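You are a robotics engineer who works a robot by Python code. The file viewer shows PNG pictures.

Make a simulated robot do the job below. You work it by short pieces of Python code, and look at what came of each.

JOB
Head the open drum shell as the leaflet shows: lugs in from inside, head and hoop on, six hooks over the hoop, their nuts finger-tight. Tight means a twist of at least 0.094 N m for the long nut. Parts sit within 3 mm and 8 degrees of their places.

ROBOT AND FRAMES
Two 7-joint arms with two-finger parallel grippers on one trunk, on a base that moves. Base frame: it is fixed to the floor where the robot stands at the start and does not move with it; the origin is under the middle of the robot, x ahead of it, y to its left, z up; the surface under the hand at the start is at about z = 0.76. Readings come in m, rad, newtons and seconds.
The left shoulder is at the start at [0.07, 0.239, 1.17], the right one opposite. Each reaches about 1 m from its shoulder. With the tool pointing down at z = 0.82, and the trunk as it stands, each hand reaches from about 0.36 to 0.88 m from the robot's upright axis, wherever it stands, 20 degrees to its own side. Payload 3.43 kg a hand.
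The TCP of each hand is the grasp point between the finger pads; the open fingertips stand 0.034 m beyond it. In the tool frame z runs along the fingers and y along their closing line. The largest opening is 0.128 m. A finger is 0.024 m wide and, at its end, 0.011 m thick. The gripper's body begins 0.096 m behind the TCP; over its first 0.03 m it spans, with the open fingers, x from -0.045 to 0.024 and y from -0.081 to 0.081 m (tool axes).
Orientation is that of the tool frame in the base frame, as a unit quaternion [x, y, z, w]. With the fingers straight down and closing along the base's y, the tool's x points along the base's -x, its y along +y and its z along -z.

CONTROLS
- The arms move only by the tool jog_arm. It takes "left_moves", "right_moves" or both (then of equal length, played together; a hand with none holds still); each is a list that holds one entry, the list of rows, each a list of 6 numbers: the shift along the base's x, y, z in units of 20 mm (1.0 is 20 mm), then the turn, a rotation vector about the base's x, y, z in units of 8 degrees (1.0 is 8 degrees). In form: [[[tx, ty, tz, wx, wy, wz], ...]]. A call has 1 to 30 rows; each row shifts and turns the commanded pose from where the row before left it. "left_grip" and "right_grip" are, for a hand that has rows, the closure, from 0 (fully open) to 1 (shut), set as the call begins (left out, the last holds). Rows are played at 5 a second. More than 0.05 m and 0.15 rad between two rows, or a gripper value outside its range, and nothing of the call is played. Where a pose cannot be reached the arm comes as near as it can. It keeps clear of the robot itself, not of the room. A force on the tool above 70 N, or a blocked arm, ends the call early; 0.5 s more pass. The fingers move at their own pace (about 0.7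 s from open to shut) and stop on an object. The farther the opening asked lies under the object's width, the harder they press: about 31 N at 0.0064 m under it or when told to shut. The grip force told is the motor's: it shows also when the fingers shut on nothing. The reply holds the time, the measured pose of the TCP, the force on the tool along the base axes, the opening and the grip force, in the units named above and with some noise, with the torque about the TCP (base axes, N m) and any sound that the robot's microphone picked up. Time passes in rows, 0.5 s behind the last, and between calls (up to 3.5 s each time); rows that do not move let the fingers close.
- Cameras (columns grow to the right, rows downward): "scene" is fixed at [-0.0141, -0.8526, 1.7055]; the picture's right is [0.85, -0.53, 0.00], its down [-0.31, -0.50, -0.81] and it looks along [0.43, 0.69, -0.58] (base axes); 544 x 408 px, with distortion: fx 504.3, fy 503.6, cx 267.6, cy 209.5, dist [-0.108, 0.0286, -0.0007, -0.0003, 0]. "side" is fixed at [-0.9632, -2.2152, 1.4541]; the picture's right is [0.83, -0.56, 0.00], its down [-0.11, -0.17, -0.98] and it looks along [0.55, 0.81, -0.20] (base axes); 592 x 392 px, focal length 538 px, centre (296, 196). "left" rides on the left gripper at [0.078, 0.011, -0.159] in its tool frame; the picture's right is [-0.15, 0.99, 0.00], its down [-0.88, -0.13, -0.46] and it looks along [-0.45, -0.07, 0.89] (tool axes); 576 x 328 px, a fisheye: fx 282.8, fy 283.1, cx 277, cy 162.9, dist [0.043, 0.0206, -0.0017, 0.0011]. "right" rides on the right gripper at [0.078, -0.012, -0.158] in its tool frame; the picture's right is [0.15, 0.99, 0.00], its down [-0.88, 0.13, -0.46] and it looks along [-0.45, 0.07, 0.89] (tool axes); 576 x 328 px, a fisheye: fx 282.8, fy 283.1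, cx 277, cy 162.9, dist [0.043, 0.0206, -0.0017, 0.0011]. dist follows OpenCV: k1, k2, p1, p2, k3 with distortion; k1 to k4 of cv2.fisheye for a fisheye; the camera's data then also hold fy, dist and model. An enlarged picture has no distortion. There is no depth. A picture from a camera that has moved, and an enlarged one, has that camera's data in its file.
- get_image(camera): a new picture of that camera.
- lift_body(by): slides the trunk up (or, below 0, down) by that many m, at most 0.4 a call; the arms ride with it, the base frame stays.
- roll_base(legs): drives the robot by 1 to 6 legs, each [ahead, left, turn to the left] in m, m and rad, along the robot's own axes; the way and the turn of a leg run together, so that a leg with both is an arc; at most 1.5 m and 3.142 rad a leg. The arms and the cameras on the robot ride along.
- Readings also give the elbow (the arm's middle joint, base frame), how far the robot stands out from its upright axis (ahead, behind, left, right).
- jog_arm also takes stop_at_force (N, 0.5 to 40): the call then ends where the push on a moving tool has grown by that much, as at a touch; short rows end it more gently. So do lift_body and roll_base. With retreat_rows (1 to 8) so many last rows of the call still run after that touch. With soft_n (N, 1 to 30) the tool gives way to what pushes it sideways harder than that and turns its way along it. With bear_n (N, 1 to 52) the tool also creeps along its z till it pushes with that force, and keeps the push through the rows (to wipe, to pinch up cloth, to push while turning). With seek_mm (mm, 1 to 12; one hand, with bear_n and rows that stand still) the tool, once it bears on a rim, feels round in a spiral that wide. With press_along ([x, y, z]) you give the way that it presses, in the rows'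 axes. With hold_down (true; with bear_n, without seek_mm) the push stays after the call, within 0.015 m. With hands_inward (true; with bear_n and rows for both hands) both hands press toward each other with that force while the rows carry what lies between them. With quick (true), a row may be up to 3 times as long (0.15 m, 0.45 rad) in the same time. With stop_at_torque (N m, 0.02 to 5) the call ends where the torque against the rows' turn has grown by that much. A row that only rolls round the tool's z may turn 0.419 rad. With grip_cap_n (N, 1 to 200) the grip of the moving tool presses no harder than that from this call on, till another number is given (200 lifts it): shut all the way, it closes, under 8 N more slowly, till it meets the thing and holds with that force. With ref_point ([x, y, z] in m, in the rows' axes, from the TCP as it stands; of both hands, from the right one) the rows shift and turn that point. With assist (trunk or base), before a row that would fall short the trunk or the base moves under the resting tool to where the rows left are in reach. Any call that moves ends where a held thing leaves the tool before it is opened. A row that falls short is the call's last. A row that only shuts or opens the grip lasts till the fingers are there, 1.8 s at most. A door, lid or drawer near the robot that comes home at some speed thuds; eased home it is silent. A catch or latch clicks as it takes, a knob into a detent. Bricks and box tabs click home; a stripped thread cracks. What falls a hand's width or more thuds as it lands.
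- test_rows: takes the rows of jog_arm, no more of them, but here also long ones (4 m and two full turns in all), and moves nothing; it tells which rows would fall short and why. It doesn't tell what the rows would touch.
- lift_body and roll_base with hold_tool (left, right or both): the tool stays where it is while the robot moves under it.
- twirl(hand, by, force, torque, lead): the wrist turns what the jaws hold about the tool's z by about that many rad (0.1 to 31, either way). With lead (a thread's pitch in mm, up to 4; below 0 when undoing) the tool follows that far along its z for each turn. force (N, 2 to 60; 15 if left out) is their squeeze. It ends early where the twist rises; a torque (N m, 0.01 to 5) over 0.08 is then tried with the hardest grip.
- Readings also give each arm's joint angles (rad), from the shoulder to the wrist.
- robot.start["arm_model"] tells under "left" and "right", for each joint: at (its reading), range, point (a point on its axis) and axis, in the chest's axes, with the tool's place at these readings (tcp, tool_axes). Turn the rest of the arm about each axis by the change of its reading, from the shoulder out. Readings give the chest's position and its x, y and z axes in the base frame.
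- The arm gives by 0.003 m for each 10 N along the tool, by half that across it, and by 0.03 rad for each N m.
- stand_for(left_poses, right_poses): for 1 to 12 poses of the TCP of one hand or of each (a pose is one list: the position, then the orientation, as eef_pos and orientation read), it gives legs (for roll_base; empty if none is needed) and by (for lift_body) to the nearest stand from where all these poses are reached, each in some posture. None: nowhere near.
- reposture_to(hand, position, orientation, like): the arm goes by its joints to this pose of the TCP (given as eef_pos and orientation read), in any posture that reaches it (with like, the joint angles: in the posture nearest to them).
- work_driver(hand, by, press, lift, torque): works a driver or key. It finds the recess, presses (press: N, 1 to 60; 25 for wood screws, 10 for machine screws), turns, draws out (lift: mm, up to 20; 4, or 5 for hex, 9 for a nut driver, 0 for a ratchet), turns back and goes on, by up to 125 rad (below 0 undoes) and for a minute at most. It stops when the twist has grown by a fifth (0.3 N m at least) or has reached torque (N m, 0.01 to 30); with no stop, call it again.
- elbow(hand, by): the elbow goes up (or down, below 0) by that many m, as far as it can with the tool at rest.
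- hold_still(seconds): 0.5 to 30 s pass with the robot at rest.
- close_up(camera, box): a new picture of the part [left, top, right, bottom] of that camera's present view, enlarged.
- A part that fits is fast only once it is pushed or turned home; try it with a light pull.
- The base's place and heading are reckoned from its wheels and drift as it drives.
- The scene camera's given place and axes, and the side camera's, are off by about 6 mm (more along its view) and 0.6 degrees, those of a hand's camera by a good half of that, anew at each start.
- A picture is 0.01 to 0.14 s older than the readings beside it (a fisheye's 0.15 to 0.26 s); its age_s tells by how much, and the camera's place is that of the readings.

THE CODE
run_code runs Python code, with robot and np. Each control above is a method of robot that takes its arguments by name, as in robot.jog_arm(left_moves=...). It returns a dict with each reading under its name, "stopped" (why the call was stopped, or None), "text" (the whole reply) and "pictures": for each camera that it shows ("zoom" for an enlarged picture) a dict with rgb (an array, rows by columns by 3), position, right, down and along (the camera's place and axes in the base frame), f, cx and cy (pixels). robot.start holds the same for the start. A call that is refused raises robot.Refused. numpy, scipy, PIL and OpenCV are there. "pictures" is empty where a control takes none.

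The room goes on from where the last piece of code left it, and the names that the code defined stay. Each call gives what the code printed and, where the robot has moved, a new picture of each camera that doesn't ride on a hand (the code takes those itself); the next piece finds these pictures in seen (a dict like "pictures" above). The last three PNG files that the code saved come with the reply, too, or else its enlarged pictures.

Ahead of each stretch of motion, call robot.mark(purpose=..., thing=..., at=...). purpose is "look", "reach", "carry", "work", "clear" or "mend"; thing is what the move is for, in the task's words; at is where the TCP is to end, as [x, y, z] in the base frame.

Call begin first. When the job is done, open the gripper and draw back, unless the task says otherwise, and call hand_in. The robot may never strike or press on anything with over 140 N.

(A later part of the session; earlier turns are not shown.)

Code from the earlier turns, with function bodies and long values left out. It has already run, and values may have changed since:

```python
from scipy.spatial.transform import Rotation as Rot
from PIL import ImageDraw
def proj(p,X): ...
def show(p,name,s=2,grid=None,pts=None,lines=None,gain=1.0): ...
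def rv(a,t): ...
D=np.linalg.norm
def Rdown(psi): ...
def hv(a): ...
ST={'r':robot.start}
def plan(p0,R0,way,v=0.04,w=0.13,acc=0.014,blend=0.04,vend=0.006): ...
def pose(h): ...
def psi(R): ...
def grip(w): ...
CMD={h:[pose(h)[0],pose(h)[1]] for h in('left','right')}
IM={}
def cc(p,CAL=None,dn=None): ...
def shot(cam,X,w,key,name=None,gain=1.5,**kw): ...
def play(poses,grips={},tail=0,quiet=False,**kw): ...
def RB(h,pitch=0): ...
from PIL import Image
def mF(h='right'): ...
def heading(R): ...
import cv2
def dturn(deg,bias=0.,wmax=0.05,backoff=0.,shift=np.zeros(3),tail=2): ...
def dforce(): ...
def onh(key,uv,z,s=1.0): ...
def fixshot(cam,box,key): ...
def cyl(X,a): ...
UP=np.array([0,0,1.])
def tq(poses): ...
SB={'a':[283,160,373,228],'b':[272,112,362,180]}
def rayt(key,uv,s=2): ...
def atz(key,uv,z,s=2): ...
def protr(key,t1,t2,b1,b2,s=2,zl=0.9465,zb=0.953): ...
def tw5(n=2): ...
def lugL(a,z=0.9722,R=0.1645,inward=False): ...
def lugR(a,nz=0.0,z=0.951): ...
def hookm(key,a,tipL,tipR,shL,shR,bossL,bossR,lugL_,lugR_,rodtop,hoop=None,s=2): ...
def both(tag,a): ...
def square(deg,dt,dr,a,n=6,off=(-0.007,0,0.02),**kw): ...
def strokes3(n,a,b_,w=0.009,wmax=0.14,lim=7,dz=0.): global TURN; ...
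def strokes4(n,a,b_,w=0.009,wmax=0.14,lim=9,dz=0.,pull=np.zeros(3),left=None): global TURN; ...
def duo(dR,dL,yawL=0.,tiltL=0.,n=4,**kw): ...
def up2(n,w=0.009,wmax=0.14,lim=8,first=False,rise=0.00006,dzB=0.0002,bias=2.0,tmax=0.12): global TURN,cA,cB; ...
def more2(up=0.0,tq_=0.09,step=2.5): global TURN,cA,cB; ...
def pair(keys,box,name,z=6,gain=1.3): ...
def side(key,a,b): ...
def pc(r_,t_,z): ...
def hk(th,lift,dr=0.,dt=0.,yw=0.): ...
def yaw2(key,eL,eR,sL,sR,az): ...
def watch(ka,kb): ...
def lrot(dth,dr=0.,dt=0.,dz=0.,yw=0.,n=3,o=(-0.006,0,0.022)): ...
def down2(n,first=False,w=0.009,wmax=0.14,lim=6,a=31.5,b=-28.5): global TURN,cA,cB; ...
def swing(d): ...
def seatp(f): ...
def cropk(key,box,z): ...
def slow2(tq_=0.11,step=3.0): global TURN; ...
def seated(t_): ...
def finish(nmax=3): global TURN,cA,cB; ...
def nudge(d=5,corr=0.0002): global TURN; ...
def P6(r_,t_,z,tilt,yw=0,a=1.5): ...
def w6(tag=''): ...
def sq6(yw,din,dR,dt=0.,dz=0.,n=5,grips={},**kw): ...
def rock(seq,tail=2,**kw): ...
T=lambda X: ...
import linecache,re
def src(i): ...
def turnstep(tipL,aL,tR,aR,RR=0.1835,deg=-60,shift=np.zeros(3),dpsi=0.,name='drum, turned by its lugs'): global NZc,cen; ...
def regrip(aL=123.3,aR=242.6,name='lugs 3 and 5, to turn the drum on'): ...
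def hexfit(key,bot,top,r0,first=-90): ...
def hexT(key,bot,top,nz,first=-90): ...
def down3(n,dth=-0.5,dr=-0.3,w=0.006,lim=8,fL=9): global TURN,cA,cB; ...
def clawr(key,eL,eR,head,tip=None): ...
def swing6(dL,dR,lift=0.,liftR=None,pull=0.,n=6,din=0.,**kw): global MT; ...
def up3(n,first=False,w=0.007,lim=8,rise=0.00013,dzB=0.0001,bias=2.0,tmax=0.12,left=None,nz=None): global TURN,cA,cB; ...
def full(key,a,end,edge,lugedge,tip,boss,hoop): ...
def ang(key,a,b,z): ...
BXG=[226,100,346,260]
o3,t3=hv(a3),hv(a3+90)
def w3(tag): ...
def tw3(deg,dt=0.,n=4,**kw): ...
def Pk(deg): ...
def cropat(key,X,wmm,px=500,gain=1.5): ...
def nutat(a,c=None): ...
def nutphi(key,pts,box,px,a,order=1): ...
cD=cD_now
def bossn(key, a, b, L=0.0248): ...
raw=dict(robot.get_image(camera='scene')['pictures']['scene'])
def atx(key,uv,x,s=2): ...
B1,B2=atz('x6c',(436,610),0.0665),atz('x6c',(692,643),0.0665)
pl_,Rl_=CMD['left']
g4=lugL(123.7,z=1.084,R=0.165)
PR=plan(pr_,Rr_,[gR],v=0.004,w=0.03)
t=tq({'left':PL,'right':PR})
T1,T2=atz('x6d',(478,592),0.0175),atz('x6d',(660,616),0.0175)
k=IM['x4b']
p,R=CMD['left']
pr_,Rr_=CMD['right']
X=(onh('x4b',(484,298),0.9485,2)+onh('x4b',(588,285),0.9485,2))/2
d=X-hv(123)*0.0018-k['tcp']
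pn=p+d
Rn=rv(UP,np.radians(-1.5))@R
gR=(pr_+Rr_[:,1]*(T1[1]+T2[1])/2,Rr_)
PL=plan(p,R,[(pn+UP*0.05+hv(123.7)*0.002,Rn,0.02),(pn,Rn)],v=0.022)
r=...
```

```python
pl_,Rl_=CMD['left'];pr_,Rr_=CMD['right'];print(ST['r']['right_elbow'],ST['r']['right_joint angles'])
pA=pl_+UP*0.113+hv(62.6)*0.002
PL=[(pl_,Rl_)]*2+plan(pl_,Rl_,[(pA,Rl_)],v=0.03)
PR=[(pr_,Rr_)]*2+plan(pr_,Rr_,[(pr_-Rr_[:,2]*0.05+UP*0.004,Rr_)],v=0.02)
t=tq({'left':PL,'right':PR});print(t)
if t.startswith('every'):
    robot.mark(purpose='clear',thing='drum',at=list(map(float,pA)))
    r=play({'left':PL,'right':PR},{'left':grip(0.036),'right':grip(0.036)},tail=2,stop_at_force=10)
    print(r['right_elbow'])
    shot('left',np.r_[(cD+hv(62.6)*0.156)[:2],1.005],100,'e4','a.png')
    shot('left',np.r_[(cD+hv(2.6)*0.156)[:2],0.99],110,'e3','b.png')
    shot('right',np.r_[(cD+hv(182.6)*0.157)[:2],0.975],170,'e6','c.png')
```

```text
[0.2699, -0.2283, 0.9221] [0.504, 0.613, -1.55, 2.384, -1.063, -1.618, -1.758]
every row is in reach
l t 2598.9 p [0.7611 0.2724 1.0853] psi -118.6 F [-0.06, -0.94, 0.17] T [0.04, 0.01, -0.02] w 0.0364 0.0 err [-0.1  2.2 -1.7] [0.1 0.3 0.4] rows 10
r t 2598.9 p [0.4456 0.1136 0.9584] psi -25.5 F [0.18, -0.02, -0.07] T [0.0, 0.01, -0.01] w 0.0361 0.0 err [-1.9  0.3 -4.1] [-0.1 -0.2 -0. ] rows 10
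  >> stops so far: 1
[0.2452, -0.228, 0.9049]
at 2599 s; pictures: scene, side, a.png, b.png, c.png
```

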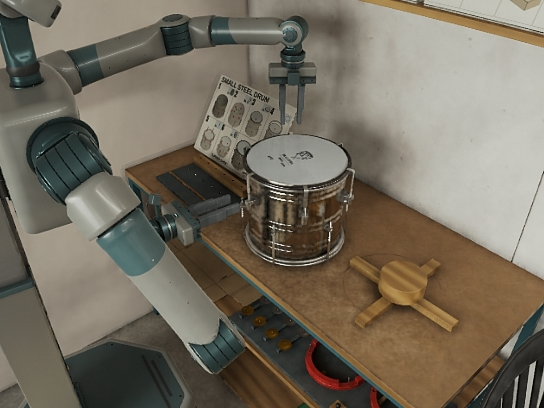

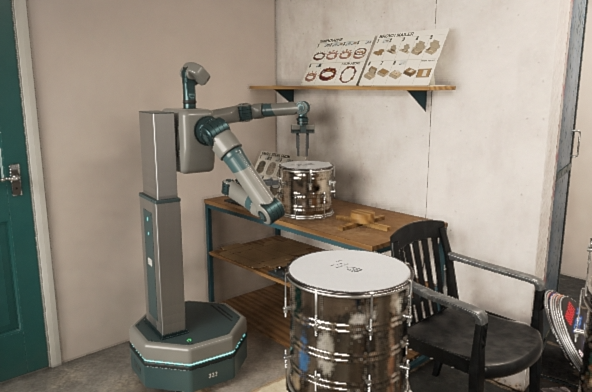

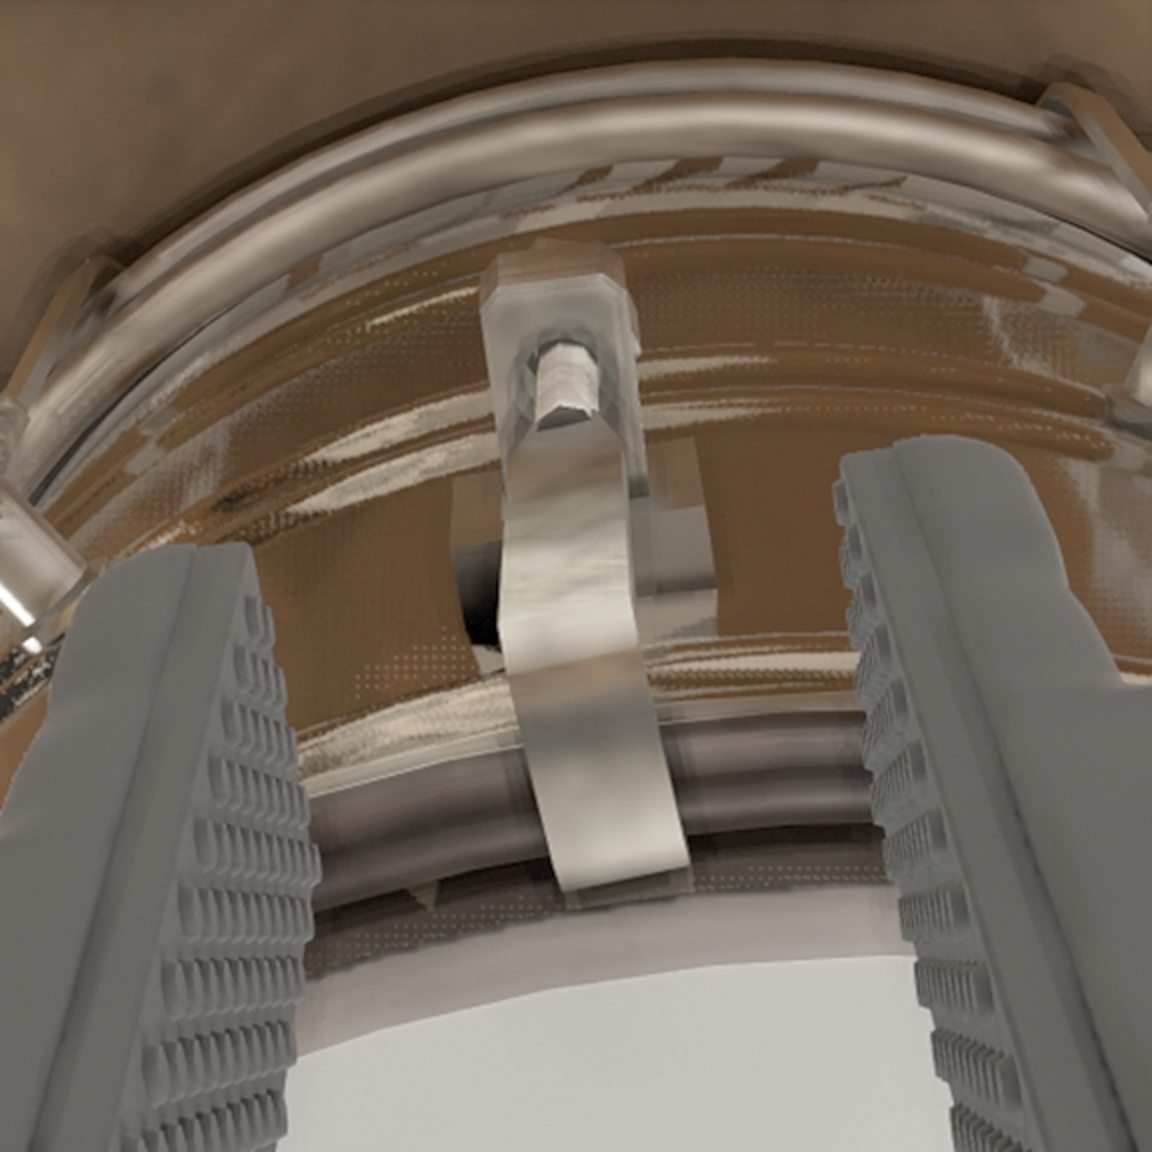

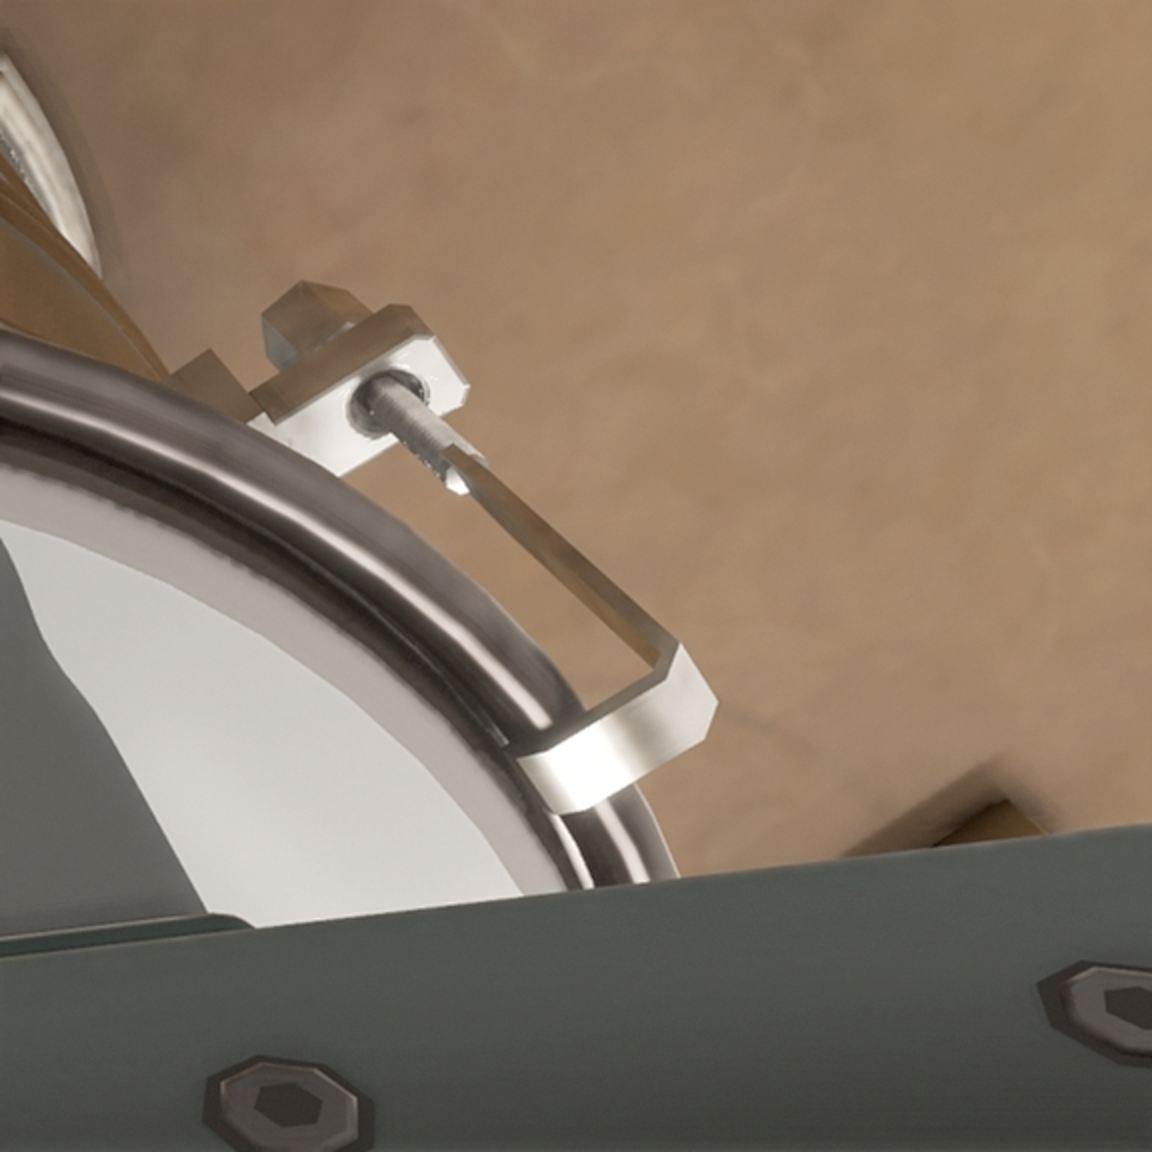

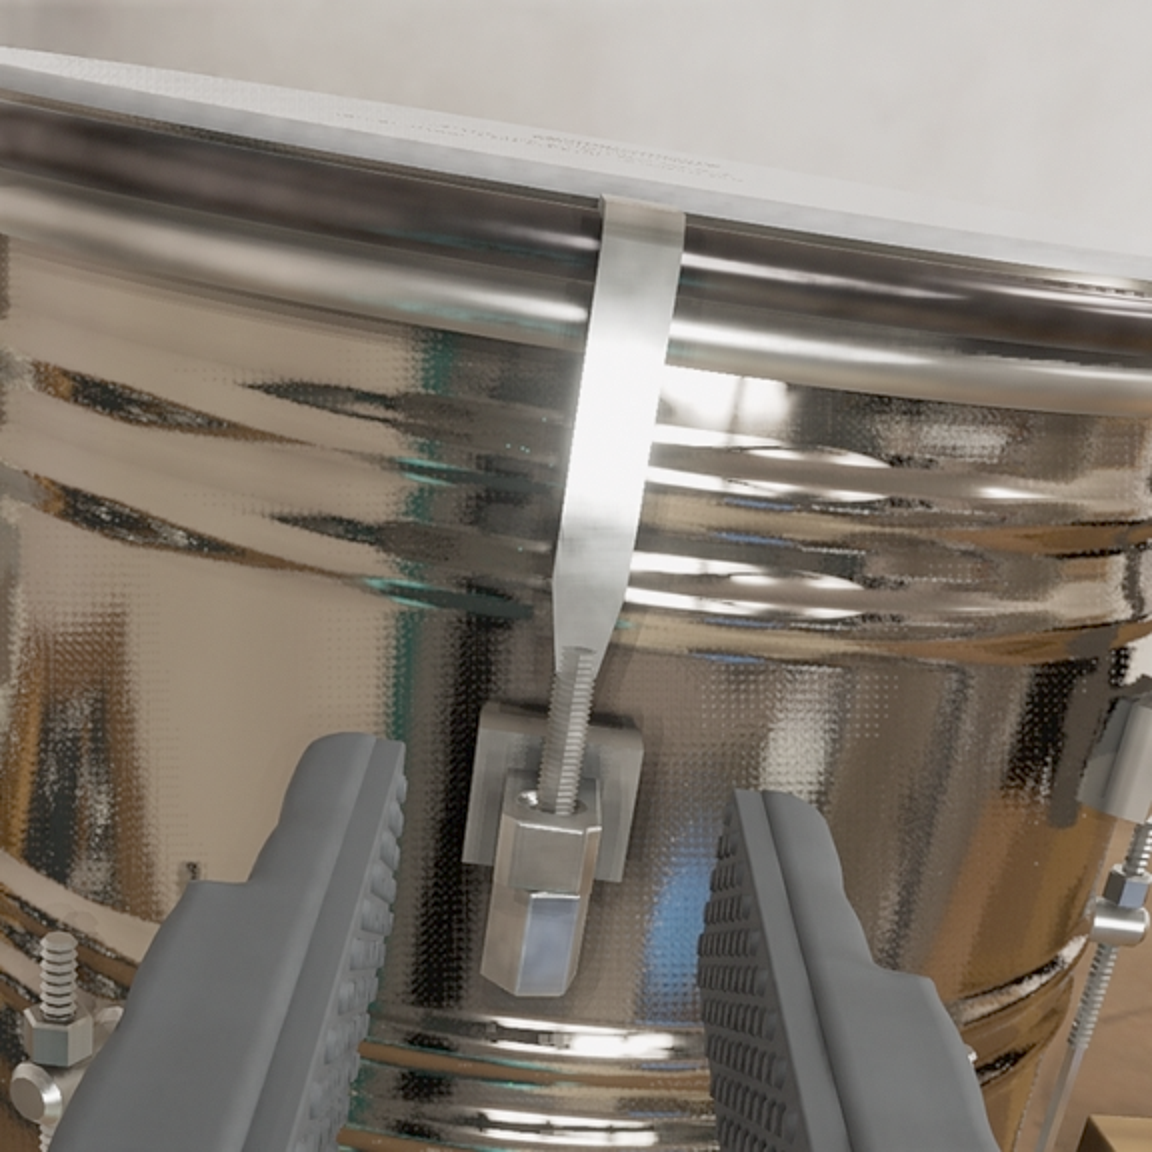

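```python
full('e4',62.6,[(561,893),(691,866)],[(647,675),(685,840)],[(649,492),(627,298)],[(498,286),(604,273)],[(451,547),(706,505)],(661,728))
for n_,uv,z in[('end CCW',(517,759),1.0278),('end CW',(553,814),1.0278),('sh CCW',(668,677),1.031),('sh CW',(704,739),1.031),('lug at boss CCW',(276,426),0.9475),('lug side out',(414,337),0.9485),('tip CCW',(433,335),0.9485),('tip CW',(469,387),0.9485),('hole',(388,404),0.948)]:
    print(n_,cyl(onh('e3',uv,z,2),2.6))
fixshot('scene',SB['a'],'eA');show(cc(IM['eA']),'a.png',s=2,gain=1.3)
fixshot('scene',[262,130,358,202],'eB');show(cc(IM['eB']),'b.png',s=2,gain=1.3)
shot('left',np.r_[(cD+hv(62.6)*0.150)[:2],1.028],48,'e4b','c.png')
```

```text
-- e4 boss r 143.7 t 1.0 z 953.0 face normal 62.9 hoop r 149.8 t -5.7 z 1021.0
e4 width 10.1 ang 62.0 R 140.8 yaw(ccw) 4.1
  side edge yaw 3.5
  claw end r 140.8 t -1.4 z 1027.8
  lug yaw -2.4  at boss r 144.1 t -6.2 z 947.5 tip r 166.6 t -0.2 z 948.5 stands out 22.5
end CCW r 140.9 t 7.7 z 1027.8
end CW r 140.6 t -1.6 z 1027.8
sh CCW r 158.0 t 10.1 z 1031.0
sh CW r 157.6 t 0.2 z 1031.0
lug at boss CCW r 143.8 t 8.1 z 947.5
lug side out r 165.2 t 8.8 z 948.5
tip CCW r 167.4 t 7.5 z 948.5
tip CW r 167.6 t -2.9 z 948.5
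hole r 157.6 t 1.5 z 948.0
at 2599 s; pictures: a.png, b.png, c.png
```

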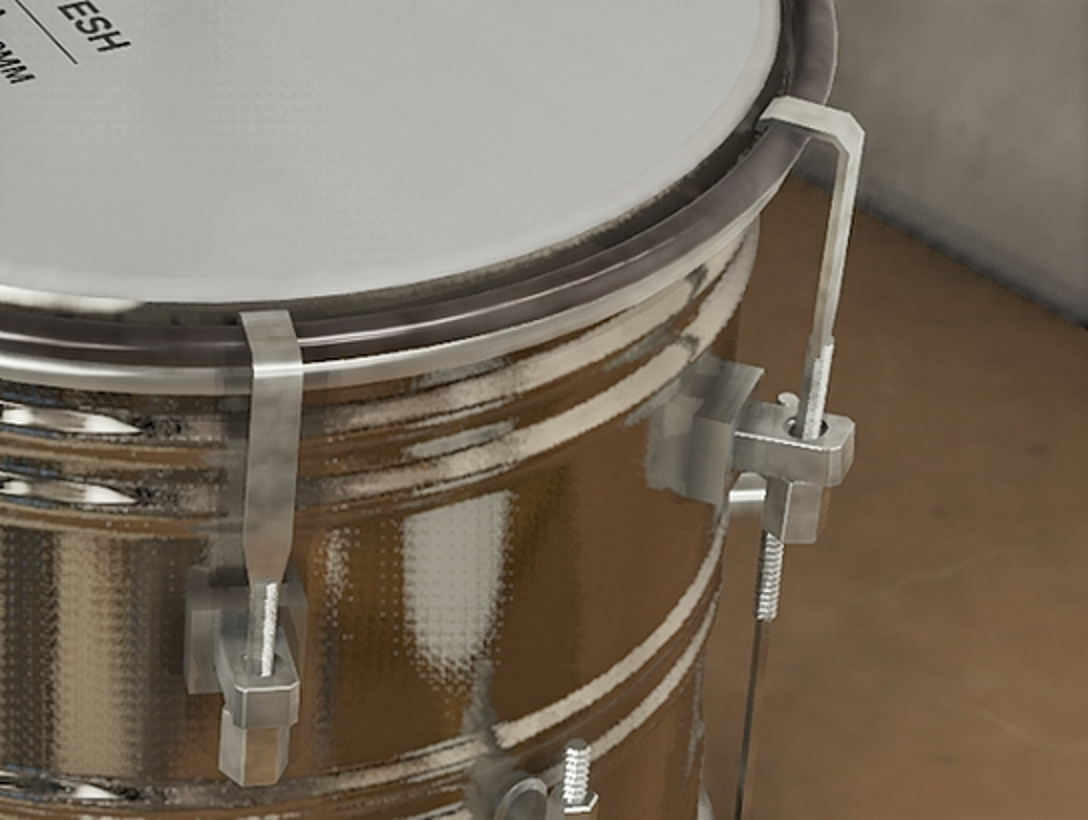

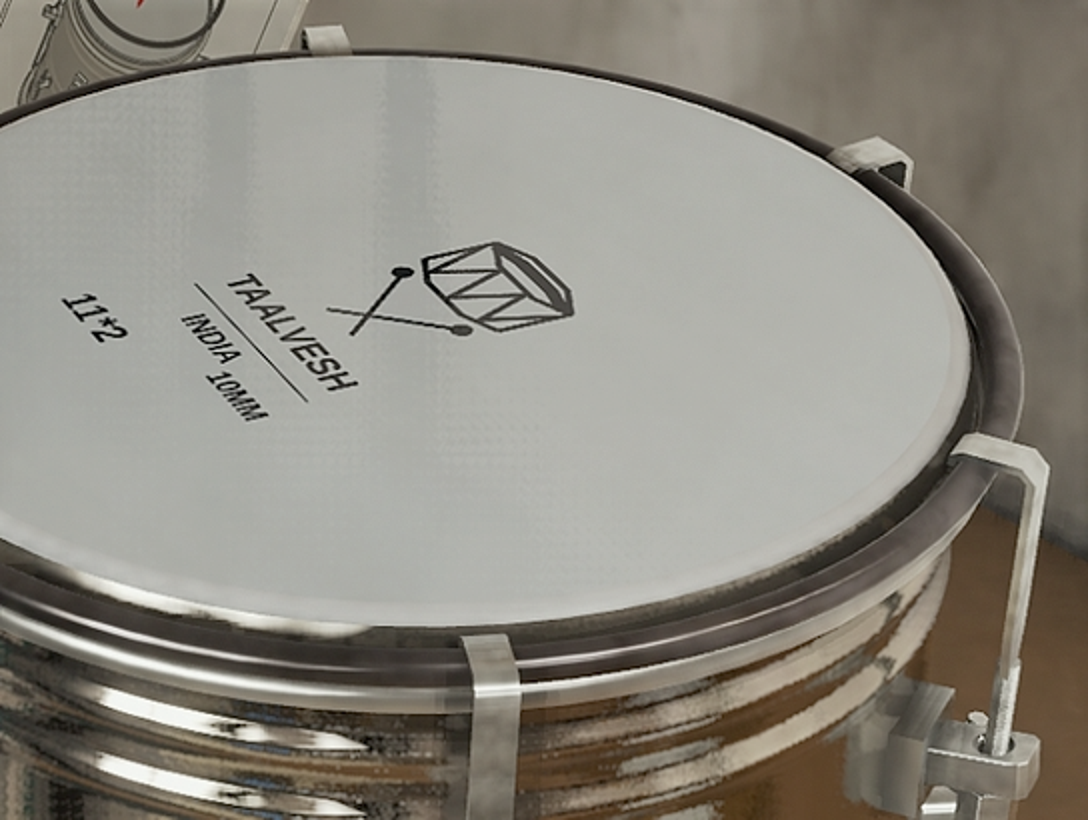

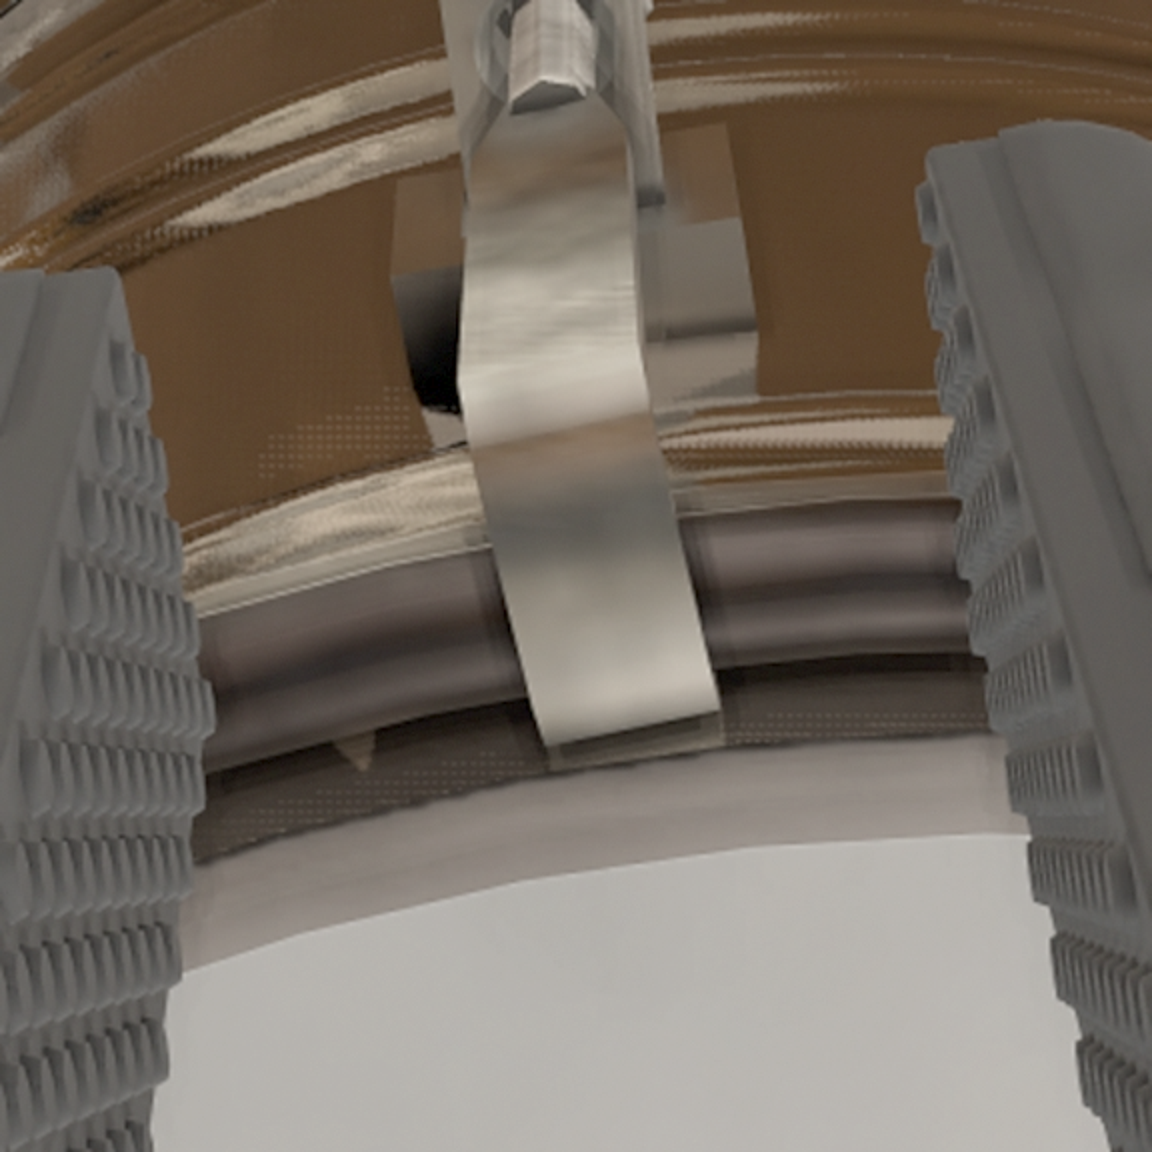

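```python
def rect(key,bossL,bossR,z=0.9485,px=20,W_=30,H_=34):
    """top view of the plane z, in the socket's own axes; px pixels a mm; the socket's face at row 30 mm"""
    B1,B2=onh(key,bossL,0.953,2),onh(key,bossR,0.953,2);B=(B1+B2)/2;t=(B1-B2)/D(B1-B2);o=np.cross(t,UP)
    if o@(B-cD)<0: o=-o
    cam=cc(IM[key]);ys,xs=np.mgrid[0:H_*px,0:W_*px]
    P=B[None,:]+np.outer((30-ys.ravel()/px)*1e-3,o)+np.outer((W_/2-xs.ravel()/px)*1e-3,t);P[:,2]=z
    uv=proj(cam,P).astype(np.float32);im=cv2.remap(np.asarray(cam['rgb']),uv[:,0].reshape(ys.shape),uv[:,1].reshape(ys.shape),cv2.INTER_CUBIC)
    a=im.astype(float);lo,hi=np.percentile(a,1),np.percentile(a,99);im=Image.fromarray(np.clip((a-lo)/(hi-lo)*255,0,255).astype(np.uint8));d=ImageDraw.Draw(im)
    for r_ in(0,22,23,24,25,26):
        y=(30-r_)*px;d.line([0,y,40,y],fill=(255,0,0));d.line([W_*px-40,y,W_*px,y],fill=(255,0,0));d.text((44,y-5),str(r_),fill=(255,255,0))
    d.text((5,5),key,fill=(255,255,0));return im
S_=[('x6a',(455,590),(712,553)),('x4a',(475,509),(733,476)),('x4b',(432,567),(692,530)),('e4',(451,547),(706,505)),('x5a',(511,549),(767,518)),('k3e',(423,470),(677,447))]
W=Image.new('RGB',(1560,1360))
for i,(k_,a,b) in enumerate(S_): W.paste(rect(k_,a,b,W_=26),((i%3)*520,(i//3)*680))
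W.save('a.png')
```

```text
at 2599 s; pictures: a.png
```

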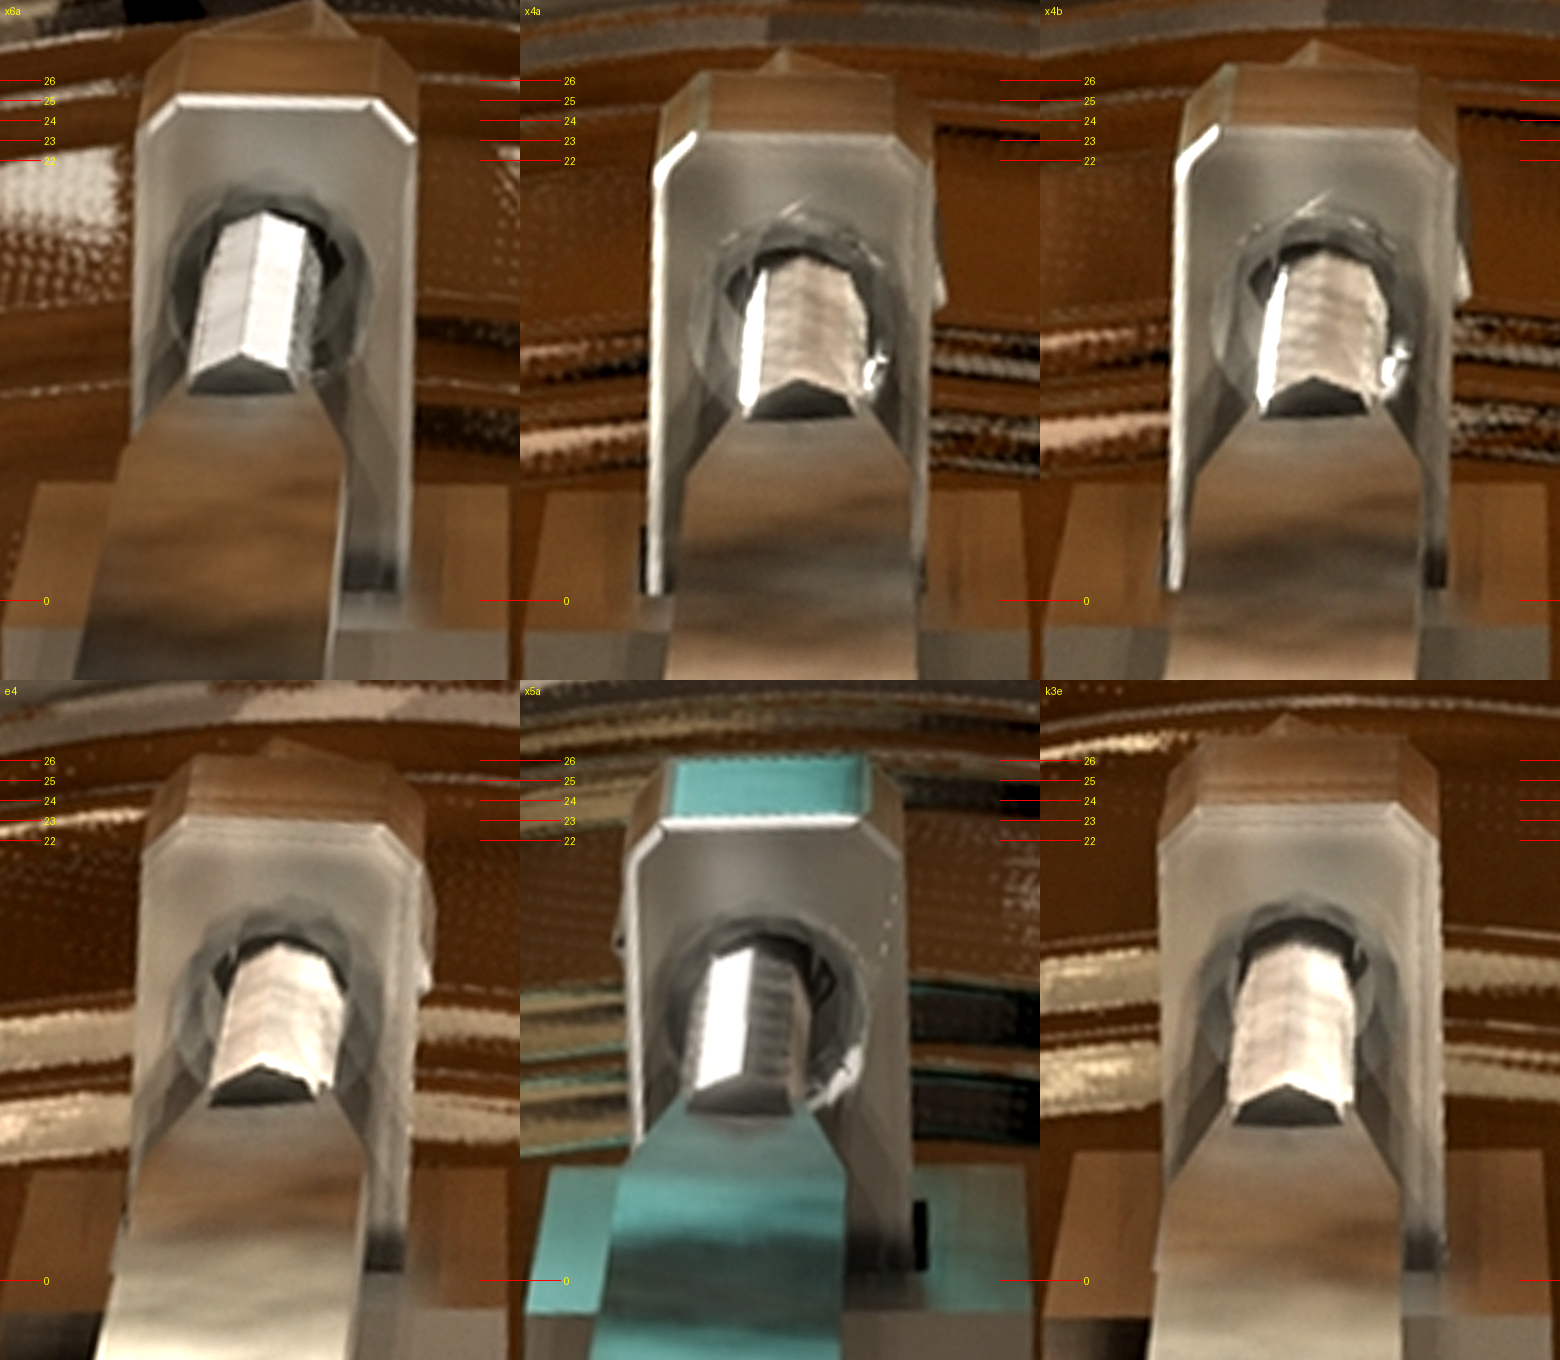

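```python
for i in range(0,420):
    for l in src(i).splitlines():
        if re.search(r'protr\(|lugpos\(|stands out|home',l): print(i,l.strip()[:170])
print(list(IM)[:260])
```

```text
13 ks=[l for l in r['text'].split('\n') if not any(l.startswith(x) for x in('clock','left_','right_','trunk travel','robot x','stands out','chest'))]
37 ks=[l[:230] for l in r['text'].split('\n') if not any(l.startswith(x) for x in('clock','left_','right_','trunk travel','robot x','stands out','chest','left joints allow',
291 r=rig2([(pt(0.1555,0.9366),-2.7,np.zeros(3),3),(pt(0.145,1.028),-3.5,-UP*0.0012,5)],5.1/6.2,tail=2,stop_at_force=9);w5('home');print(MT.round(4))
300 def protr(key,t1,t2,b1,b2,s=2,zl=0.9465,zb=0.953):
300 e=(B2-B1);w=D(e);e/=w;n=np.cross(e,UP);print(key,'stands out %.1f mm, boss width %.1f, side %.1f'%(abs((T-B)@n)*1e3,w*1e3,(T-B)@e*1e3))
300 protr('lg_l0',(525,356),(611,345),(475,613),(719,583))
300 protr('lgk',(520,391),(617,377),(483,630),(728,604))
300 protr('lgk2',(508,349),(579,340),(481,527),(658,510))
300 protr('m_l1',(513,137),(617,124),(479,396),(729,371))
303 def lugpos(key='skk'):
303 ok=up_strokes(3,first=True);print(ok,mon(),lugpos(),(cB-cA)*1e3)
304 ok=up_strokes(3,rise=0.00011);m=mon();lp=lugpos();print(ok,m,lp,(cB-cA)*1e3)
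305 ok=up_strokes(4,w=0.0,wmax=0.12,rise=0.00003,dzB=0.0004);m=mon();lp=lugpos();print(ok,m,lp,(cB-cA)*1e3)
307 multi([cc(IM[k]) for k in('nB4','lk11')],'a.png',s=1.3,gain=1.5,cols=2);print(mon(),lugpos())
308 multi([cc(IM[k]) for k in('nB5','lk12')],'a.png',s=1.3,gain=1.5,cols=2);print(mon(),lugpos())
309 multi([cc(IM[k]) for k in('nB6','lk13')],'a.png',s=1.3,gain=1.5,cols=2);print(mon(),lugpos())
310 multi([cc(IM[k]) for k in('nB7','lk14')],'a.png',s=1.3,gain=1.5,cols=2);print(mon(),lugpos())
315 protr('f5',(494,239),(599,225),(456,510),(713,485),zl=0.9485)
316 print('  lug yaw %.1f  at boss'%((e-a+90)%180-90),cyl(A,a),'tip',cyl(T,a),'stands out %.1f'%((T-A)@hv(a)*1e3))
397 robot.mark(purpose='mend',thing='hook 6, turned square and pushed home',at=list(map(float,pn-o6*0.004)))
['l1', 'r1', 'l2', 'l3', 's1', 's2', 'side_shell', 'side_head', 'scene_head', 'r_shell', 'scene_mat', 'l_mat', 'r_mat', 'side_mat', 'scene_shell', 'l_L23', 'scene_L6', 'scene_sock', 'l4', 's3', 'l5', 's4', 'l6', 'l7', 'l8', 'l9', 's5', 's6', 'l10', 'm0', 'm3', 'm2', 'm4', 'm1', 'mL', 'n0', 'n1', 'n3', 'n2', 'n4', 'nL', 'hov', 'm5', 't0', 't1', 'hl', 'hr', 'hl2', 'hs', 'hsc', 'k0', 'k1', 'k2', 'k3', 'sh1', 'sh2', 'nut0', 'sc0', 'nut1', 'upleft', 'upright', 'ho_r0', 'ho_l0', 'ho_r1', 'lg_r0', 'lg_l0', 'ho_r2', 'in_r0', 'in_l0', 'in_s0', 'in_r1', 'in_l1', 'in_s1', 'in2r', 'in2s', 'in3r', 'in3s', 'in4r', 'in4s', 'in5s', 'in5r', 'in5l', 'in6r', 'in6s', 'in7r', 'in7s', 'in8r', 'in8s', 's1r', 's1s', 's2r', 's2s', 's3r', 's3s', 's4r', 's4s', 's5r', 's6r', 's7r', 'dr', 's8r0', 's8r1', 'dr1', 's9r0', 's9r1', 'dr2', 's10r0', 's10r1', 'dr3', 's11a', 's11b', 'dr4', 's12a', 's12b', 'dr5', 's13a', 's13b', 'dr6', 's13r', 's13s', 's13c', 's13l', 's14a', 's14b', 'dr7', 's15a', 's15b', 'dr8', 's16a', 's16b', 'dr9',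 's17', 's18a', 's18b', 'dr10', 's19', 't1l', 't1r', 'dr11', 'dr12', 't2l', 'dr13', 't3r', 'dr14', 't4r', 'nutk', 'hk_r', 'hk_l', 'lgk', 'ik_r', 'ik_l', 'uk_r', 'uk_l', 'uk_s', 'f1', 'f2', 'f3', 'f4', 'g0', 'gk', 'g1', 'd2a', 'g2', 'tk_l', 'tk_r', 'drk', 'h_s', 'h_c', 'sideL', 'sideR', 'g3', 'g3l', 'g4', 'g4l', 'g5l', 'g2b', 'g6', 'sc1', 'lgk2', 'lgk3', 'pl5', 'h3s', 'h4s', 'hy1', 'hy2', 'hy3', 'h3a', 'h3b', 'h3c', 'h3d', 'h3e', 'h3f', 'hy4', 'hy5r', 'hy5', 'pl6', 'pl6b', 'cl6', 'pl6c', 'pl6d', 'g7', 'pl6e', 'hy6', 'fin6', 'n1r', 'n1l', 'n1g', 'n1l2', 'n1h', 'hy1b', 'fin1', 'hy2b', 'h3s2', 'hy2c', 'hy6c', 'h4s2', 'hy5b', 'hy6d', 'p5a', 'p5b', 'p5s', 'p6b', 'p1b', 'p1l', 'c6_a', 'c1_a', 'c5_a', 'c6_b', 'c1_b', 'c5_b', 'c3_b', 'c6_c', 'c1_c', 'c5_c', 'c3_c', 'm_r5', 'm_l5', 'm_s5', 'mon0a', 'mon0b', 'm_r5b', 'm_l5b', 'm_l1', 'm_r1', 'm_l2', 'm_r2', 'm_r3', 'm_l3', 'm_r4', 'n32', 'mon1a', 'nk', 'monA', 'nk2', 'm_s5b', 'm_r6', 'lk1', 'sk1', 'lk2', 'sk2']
at 2599 s; pictures: none, as the robot has not moved
```

```python
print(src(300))
for a in [('lg_l0',(525,356),(611,345),(475,613),(719,583)),('lgk',(520,391),(617,377),(483,630),(728,604)),('lgk2',(508,349),(579,340),(481,527),(658,510)),('m_l1',(513,137),(617,124),(479,396),(729,371))]:
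    try: protr(*a)
    except Exception as e: print(a[0],e)
S_=[('lg_l0',(475,613),(719,583),0.9465),('lgk',(483,630),(728,604),0.9465),('lgk2',(481,527),(658,510),0.9465),('f5',(455,514),(712,484),0.9485),('x6a',(455,590),(712,553),0.9485),('u6a',(441,592),(695,558),0.9485)]
W=Image.new('RGB',(1560,1360))
for i,(k_,a,b,z) in enumerate(S_): W.paste(rect(k_,a,b,z=z,W_=26),((i%3)*520,(i//3)*680))
W.save('a.png')
```

```text
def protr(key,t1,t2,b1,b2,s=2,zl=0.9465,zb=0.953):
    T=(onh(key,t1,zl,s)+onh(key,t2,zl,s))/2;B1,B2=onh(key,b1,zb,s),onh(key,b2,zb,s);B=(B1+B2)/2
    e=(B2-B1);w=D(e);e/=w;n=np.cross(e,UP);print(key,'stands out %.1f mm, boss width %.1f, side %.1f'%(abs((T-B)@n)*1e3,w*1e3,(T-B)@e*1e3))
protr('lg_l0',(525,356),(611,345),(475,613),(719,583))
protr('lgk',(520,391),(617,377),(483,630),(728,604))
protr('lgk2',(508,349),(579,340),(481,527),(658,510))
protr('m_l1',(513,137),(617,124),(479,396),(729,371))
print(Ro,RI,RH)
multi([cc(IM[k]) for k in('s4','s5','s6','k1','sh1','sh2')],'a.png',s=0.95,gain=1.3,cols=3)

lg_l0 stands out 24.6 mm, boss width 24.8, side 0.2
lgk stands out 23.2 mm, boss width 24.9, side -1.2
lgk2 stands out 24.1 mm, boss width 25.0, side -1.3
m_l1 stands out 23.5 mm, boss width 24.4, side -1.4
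at 2599 s; pictures: a.png
```

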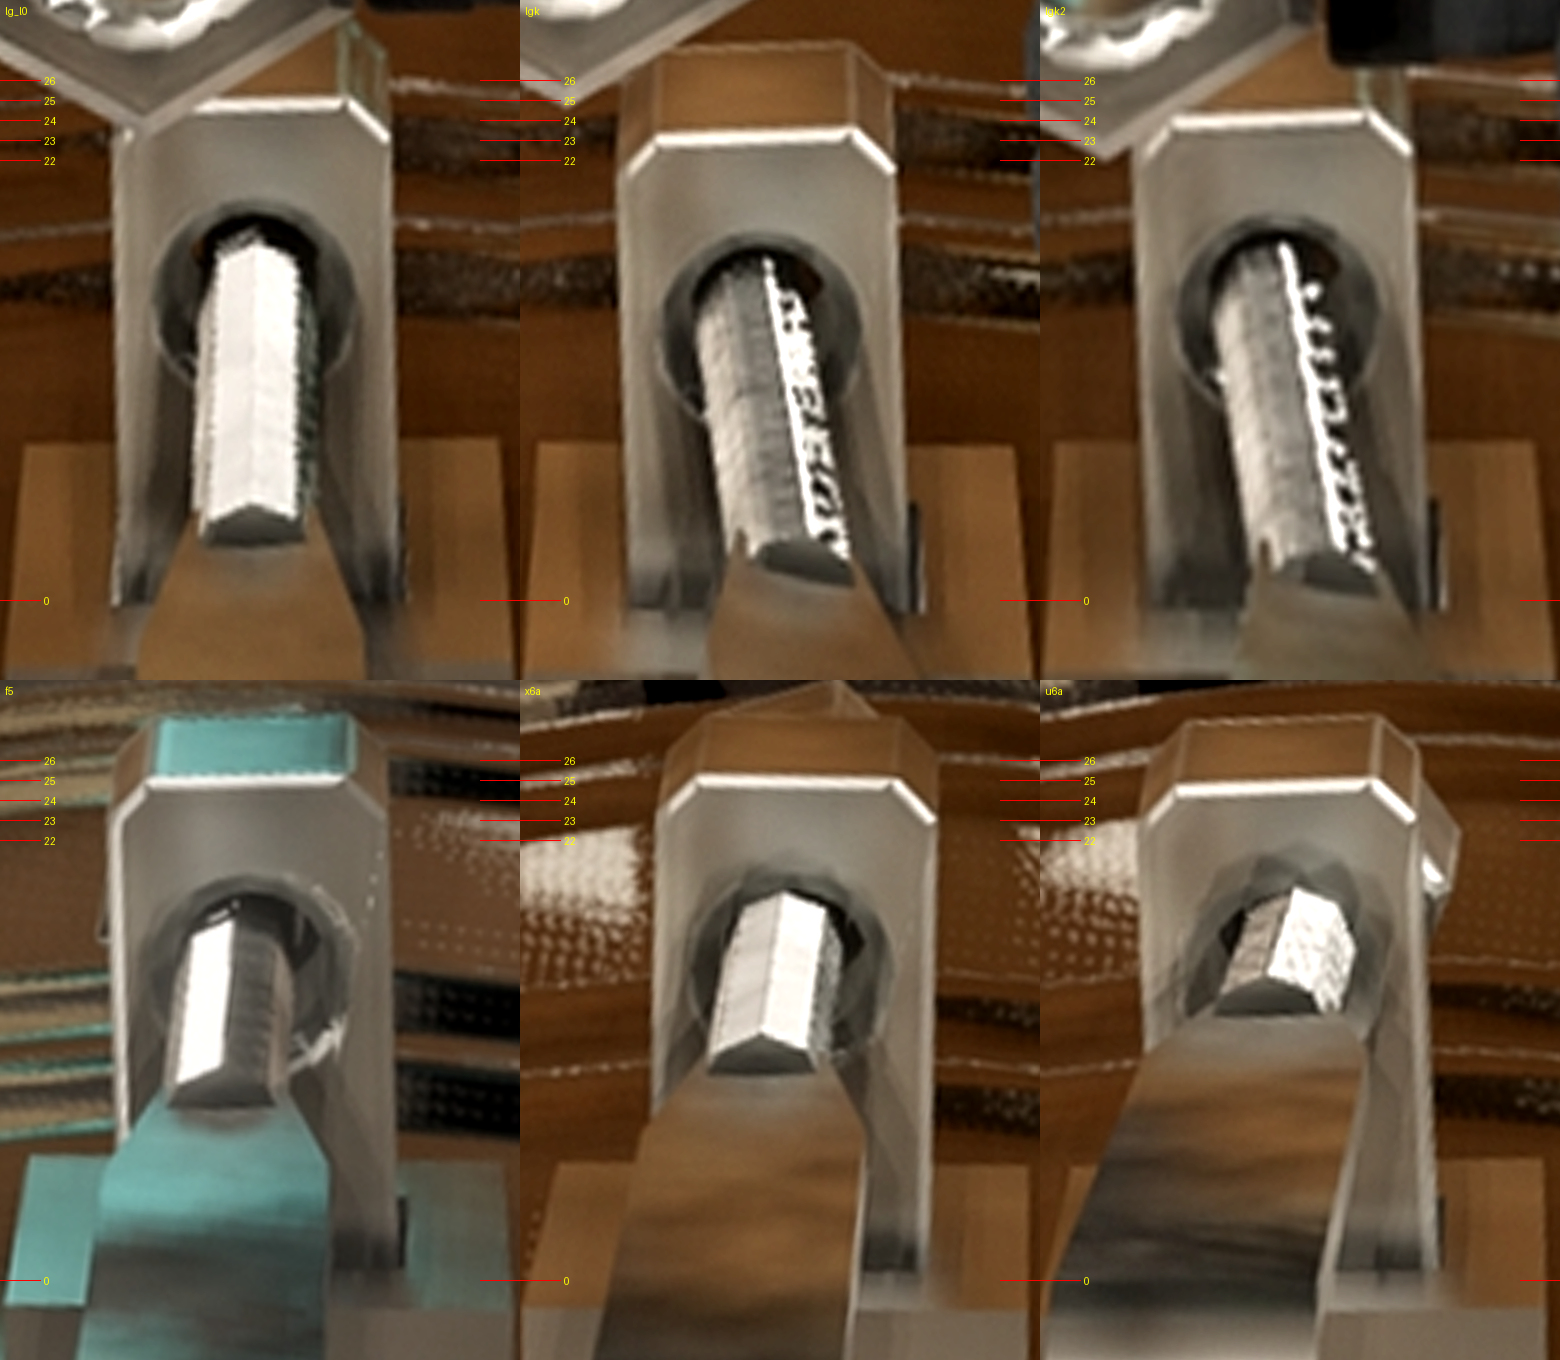

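```python
pr_,Rr_=CMD['right'];print(pr_,ST['r']['right_joint angles'])
print([(j['range']) for j in robot.start['arm_model']['right']['joints']] if 'joints' in robot.start['arm_model']['right'] else list(robot.start['arm_model']['right']))
# a: horizontal to lug 1
wr=[(np.r_[(cD+hv(a)*0.240)[:2],0.958],RB(a-180)) for a in(203,223)]+[(np.r_[(cD+hv(242.6)*0.228)[:2],0.958],RB(62.6)),lugR(242.6,z=0.958)]
print('a',tq({'right':wr}))
for ps in(-57.4,122.6):
    w2=[(np.r_[(cD+hv(242.6)*0.24)[:2],0.97],RB(62.6)),(np.r_[(cD+hv(265)*0.24)[:2],1.05],RB(75,45)),(np.r_[(cD+hv(285)*0.19)[:2],1.09],RB(95,85))]
    if ps>0: w2+=[(np.r_[(cD+hv(295)*0.17)[:2],1.09],Rdown(p_)) for p_ in(-130,-175,150)]
    w2+=[(np.r_[(cD+hv(302.6)*0.166)[:2],1.085],Rdown(ps)),(np.r_[(cD+hv(302.6)*0.165)[:2],0.976],Rdown(ps))]
    print(ps,tq({'right':wr+w2}))
print(robot.stand_for(right_poses=[list(map(float,np.r_[lugR(302.6,z=0.954)[0],Rot.from_matrix(RB(122.6)).as_quat()]))])['text'])
for pit in(0,20,40,60):
    g=np.r_[(cD+hv(302.6)*0.161)[:2],0.943];Rg=RB(122.6,pit)
    print('pitch',pit,tq({'right':wr+[(np.r_[(cD+hv(242.6)*0.24)[:2],0.97],RB(62.6)),(np.r_[(cD+hv(272)*0.25)[:2],0.98],RB(92,pit*0.6)),(g-Rg[:,2]*0.07,Rg),(g-Rg[:,2]*0.026,Rg)]})[:230])
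```

```text
[0.4475 0.1133 0.9625] [0.426, 0.606, -1.611, 2.468, -1.189, -1.676, -1.829]
['at', 'range', 'point', 'axis', 'slides', 'tcp', 'tool_axes']
a every row is in reach
-57.4 every row is in reach
122.6 every row is in reach
legs: [[0.15, -0.225, 0.0], [0.0, 0.0, 0.262]]
by: -0.2
pitch 0 right hand would fall short: row 7, 8 (row 7: joint 6 at its end (1 is at the shoulder); short by 0.121 m and 0.489 rad; no clear posture reaches the last pose from here; it does with the base 0.2 m ahead and 0.0 to the left and t
pitch 20 right hand would fall short: row 7, 8 (row 7: joint 5, 6 at its end (1 is at the shoulder); short by 0.099 m and 0.419 rad; no clear posture reaches the last pose from here; it does with the base 0.2 m ahead and 0.0 to the left; w
pitch 40 right hand would fall short: row 7, 8 (row 7: joint 6 at its end (1 is at the shoulder); short by 0.068 m and 0.314 rad; no clear posture reaches the last pose from here; it does with the base 0.1 m ahead and 0.0 to the left and t
pitch 60 every row is in reach
at 2599 s; pictures: scene, side
```

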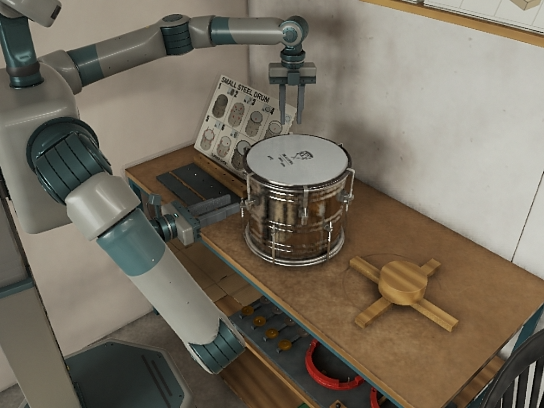

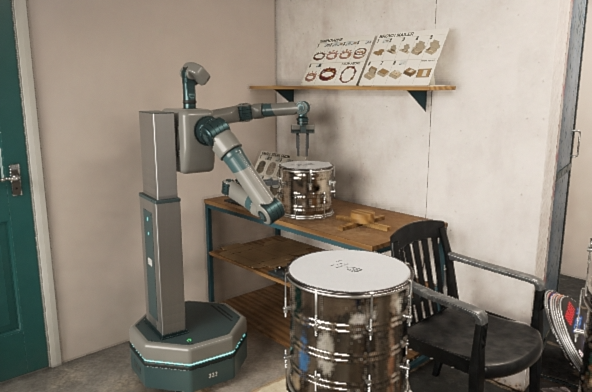

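```python
pl_,Rl_=CMD['left'];pr_,Rr_=CMD['right'];k=IM['e4']
X=(onh('e4',(498,286),0.9485,2)+onh('e4',(604,273),0.9485,2))/2
d=X-hv(61)*0.0016-k['tcp'];pn=pl_+d;pn[2]=pl_[2]+0.9712-k['tcp'][2];Rn=Rl_;print((d*1e3).round(1),pn,psi(k['R']))
wr=[(np.r_[(cD+hv(a)*0.238)[:2],0.958],RB(a-180),0.05) for a in(203,223)]+[(np.r_[(cD+hv(242.8)*0.212)[:2],0.957],RB(62.8))]
PR=plan(pr_,Rr_,wr,v=0.03,w=0.10)
PL=plan(pl_,Rl_,[(pn+UP*0.05+hv(62.6)*0.002,Rn,0.02),(pn,Rn)],v=0.014)
t=tq({'left':PL,'right':PR});print(len(PL),len(PR),t)
if t.startswith('every'):
    robot.mark(purpose='mend',thing='lugs 4 and 1, to draw them home',at=list(map(float,pn)))
    r=play({'left':PL,'right':PR},{'left':grip(0.027),'right':grip(0.030)},tail=2)
    fixshot('left',BXG,'j4a');show(cc(IM['j4a']),'a.png',s=2,gain=1.5)
    shot('right',np.r_[(cD+hv(242.8)*0.157)[:2],0.95],110,'j1a','b.png')
```

```text
[  -2.5   -1.7 -137.3] [0.7587 0.2684 0.9724] -118.46381906321432
9 13 every row is in reach
l t 2602.1 p [0.7563 0.2693 0.9705] psi -118.7 F [-0.11, 0.04, 0.03] T [0.03, -0.04, 0.01] w 0.0274 0.0 err [-2.4  0.9 -1.9] [0.2 0.3 0.3] rows 15
r t 2602.1 p [ 0.5818 -0.0628  0.9544] psi 31.6 F [0.03, -0.62, -0.32] T [0.01, 0.0, 0.0] w 0.0303 0.1 err [-3.2  2.  -2.6] [ 0.  -0.1  0.3] rows 15
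  >> stops so far: 1
at 2602 s; pictures: scene, side, a.png, b.png
```

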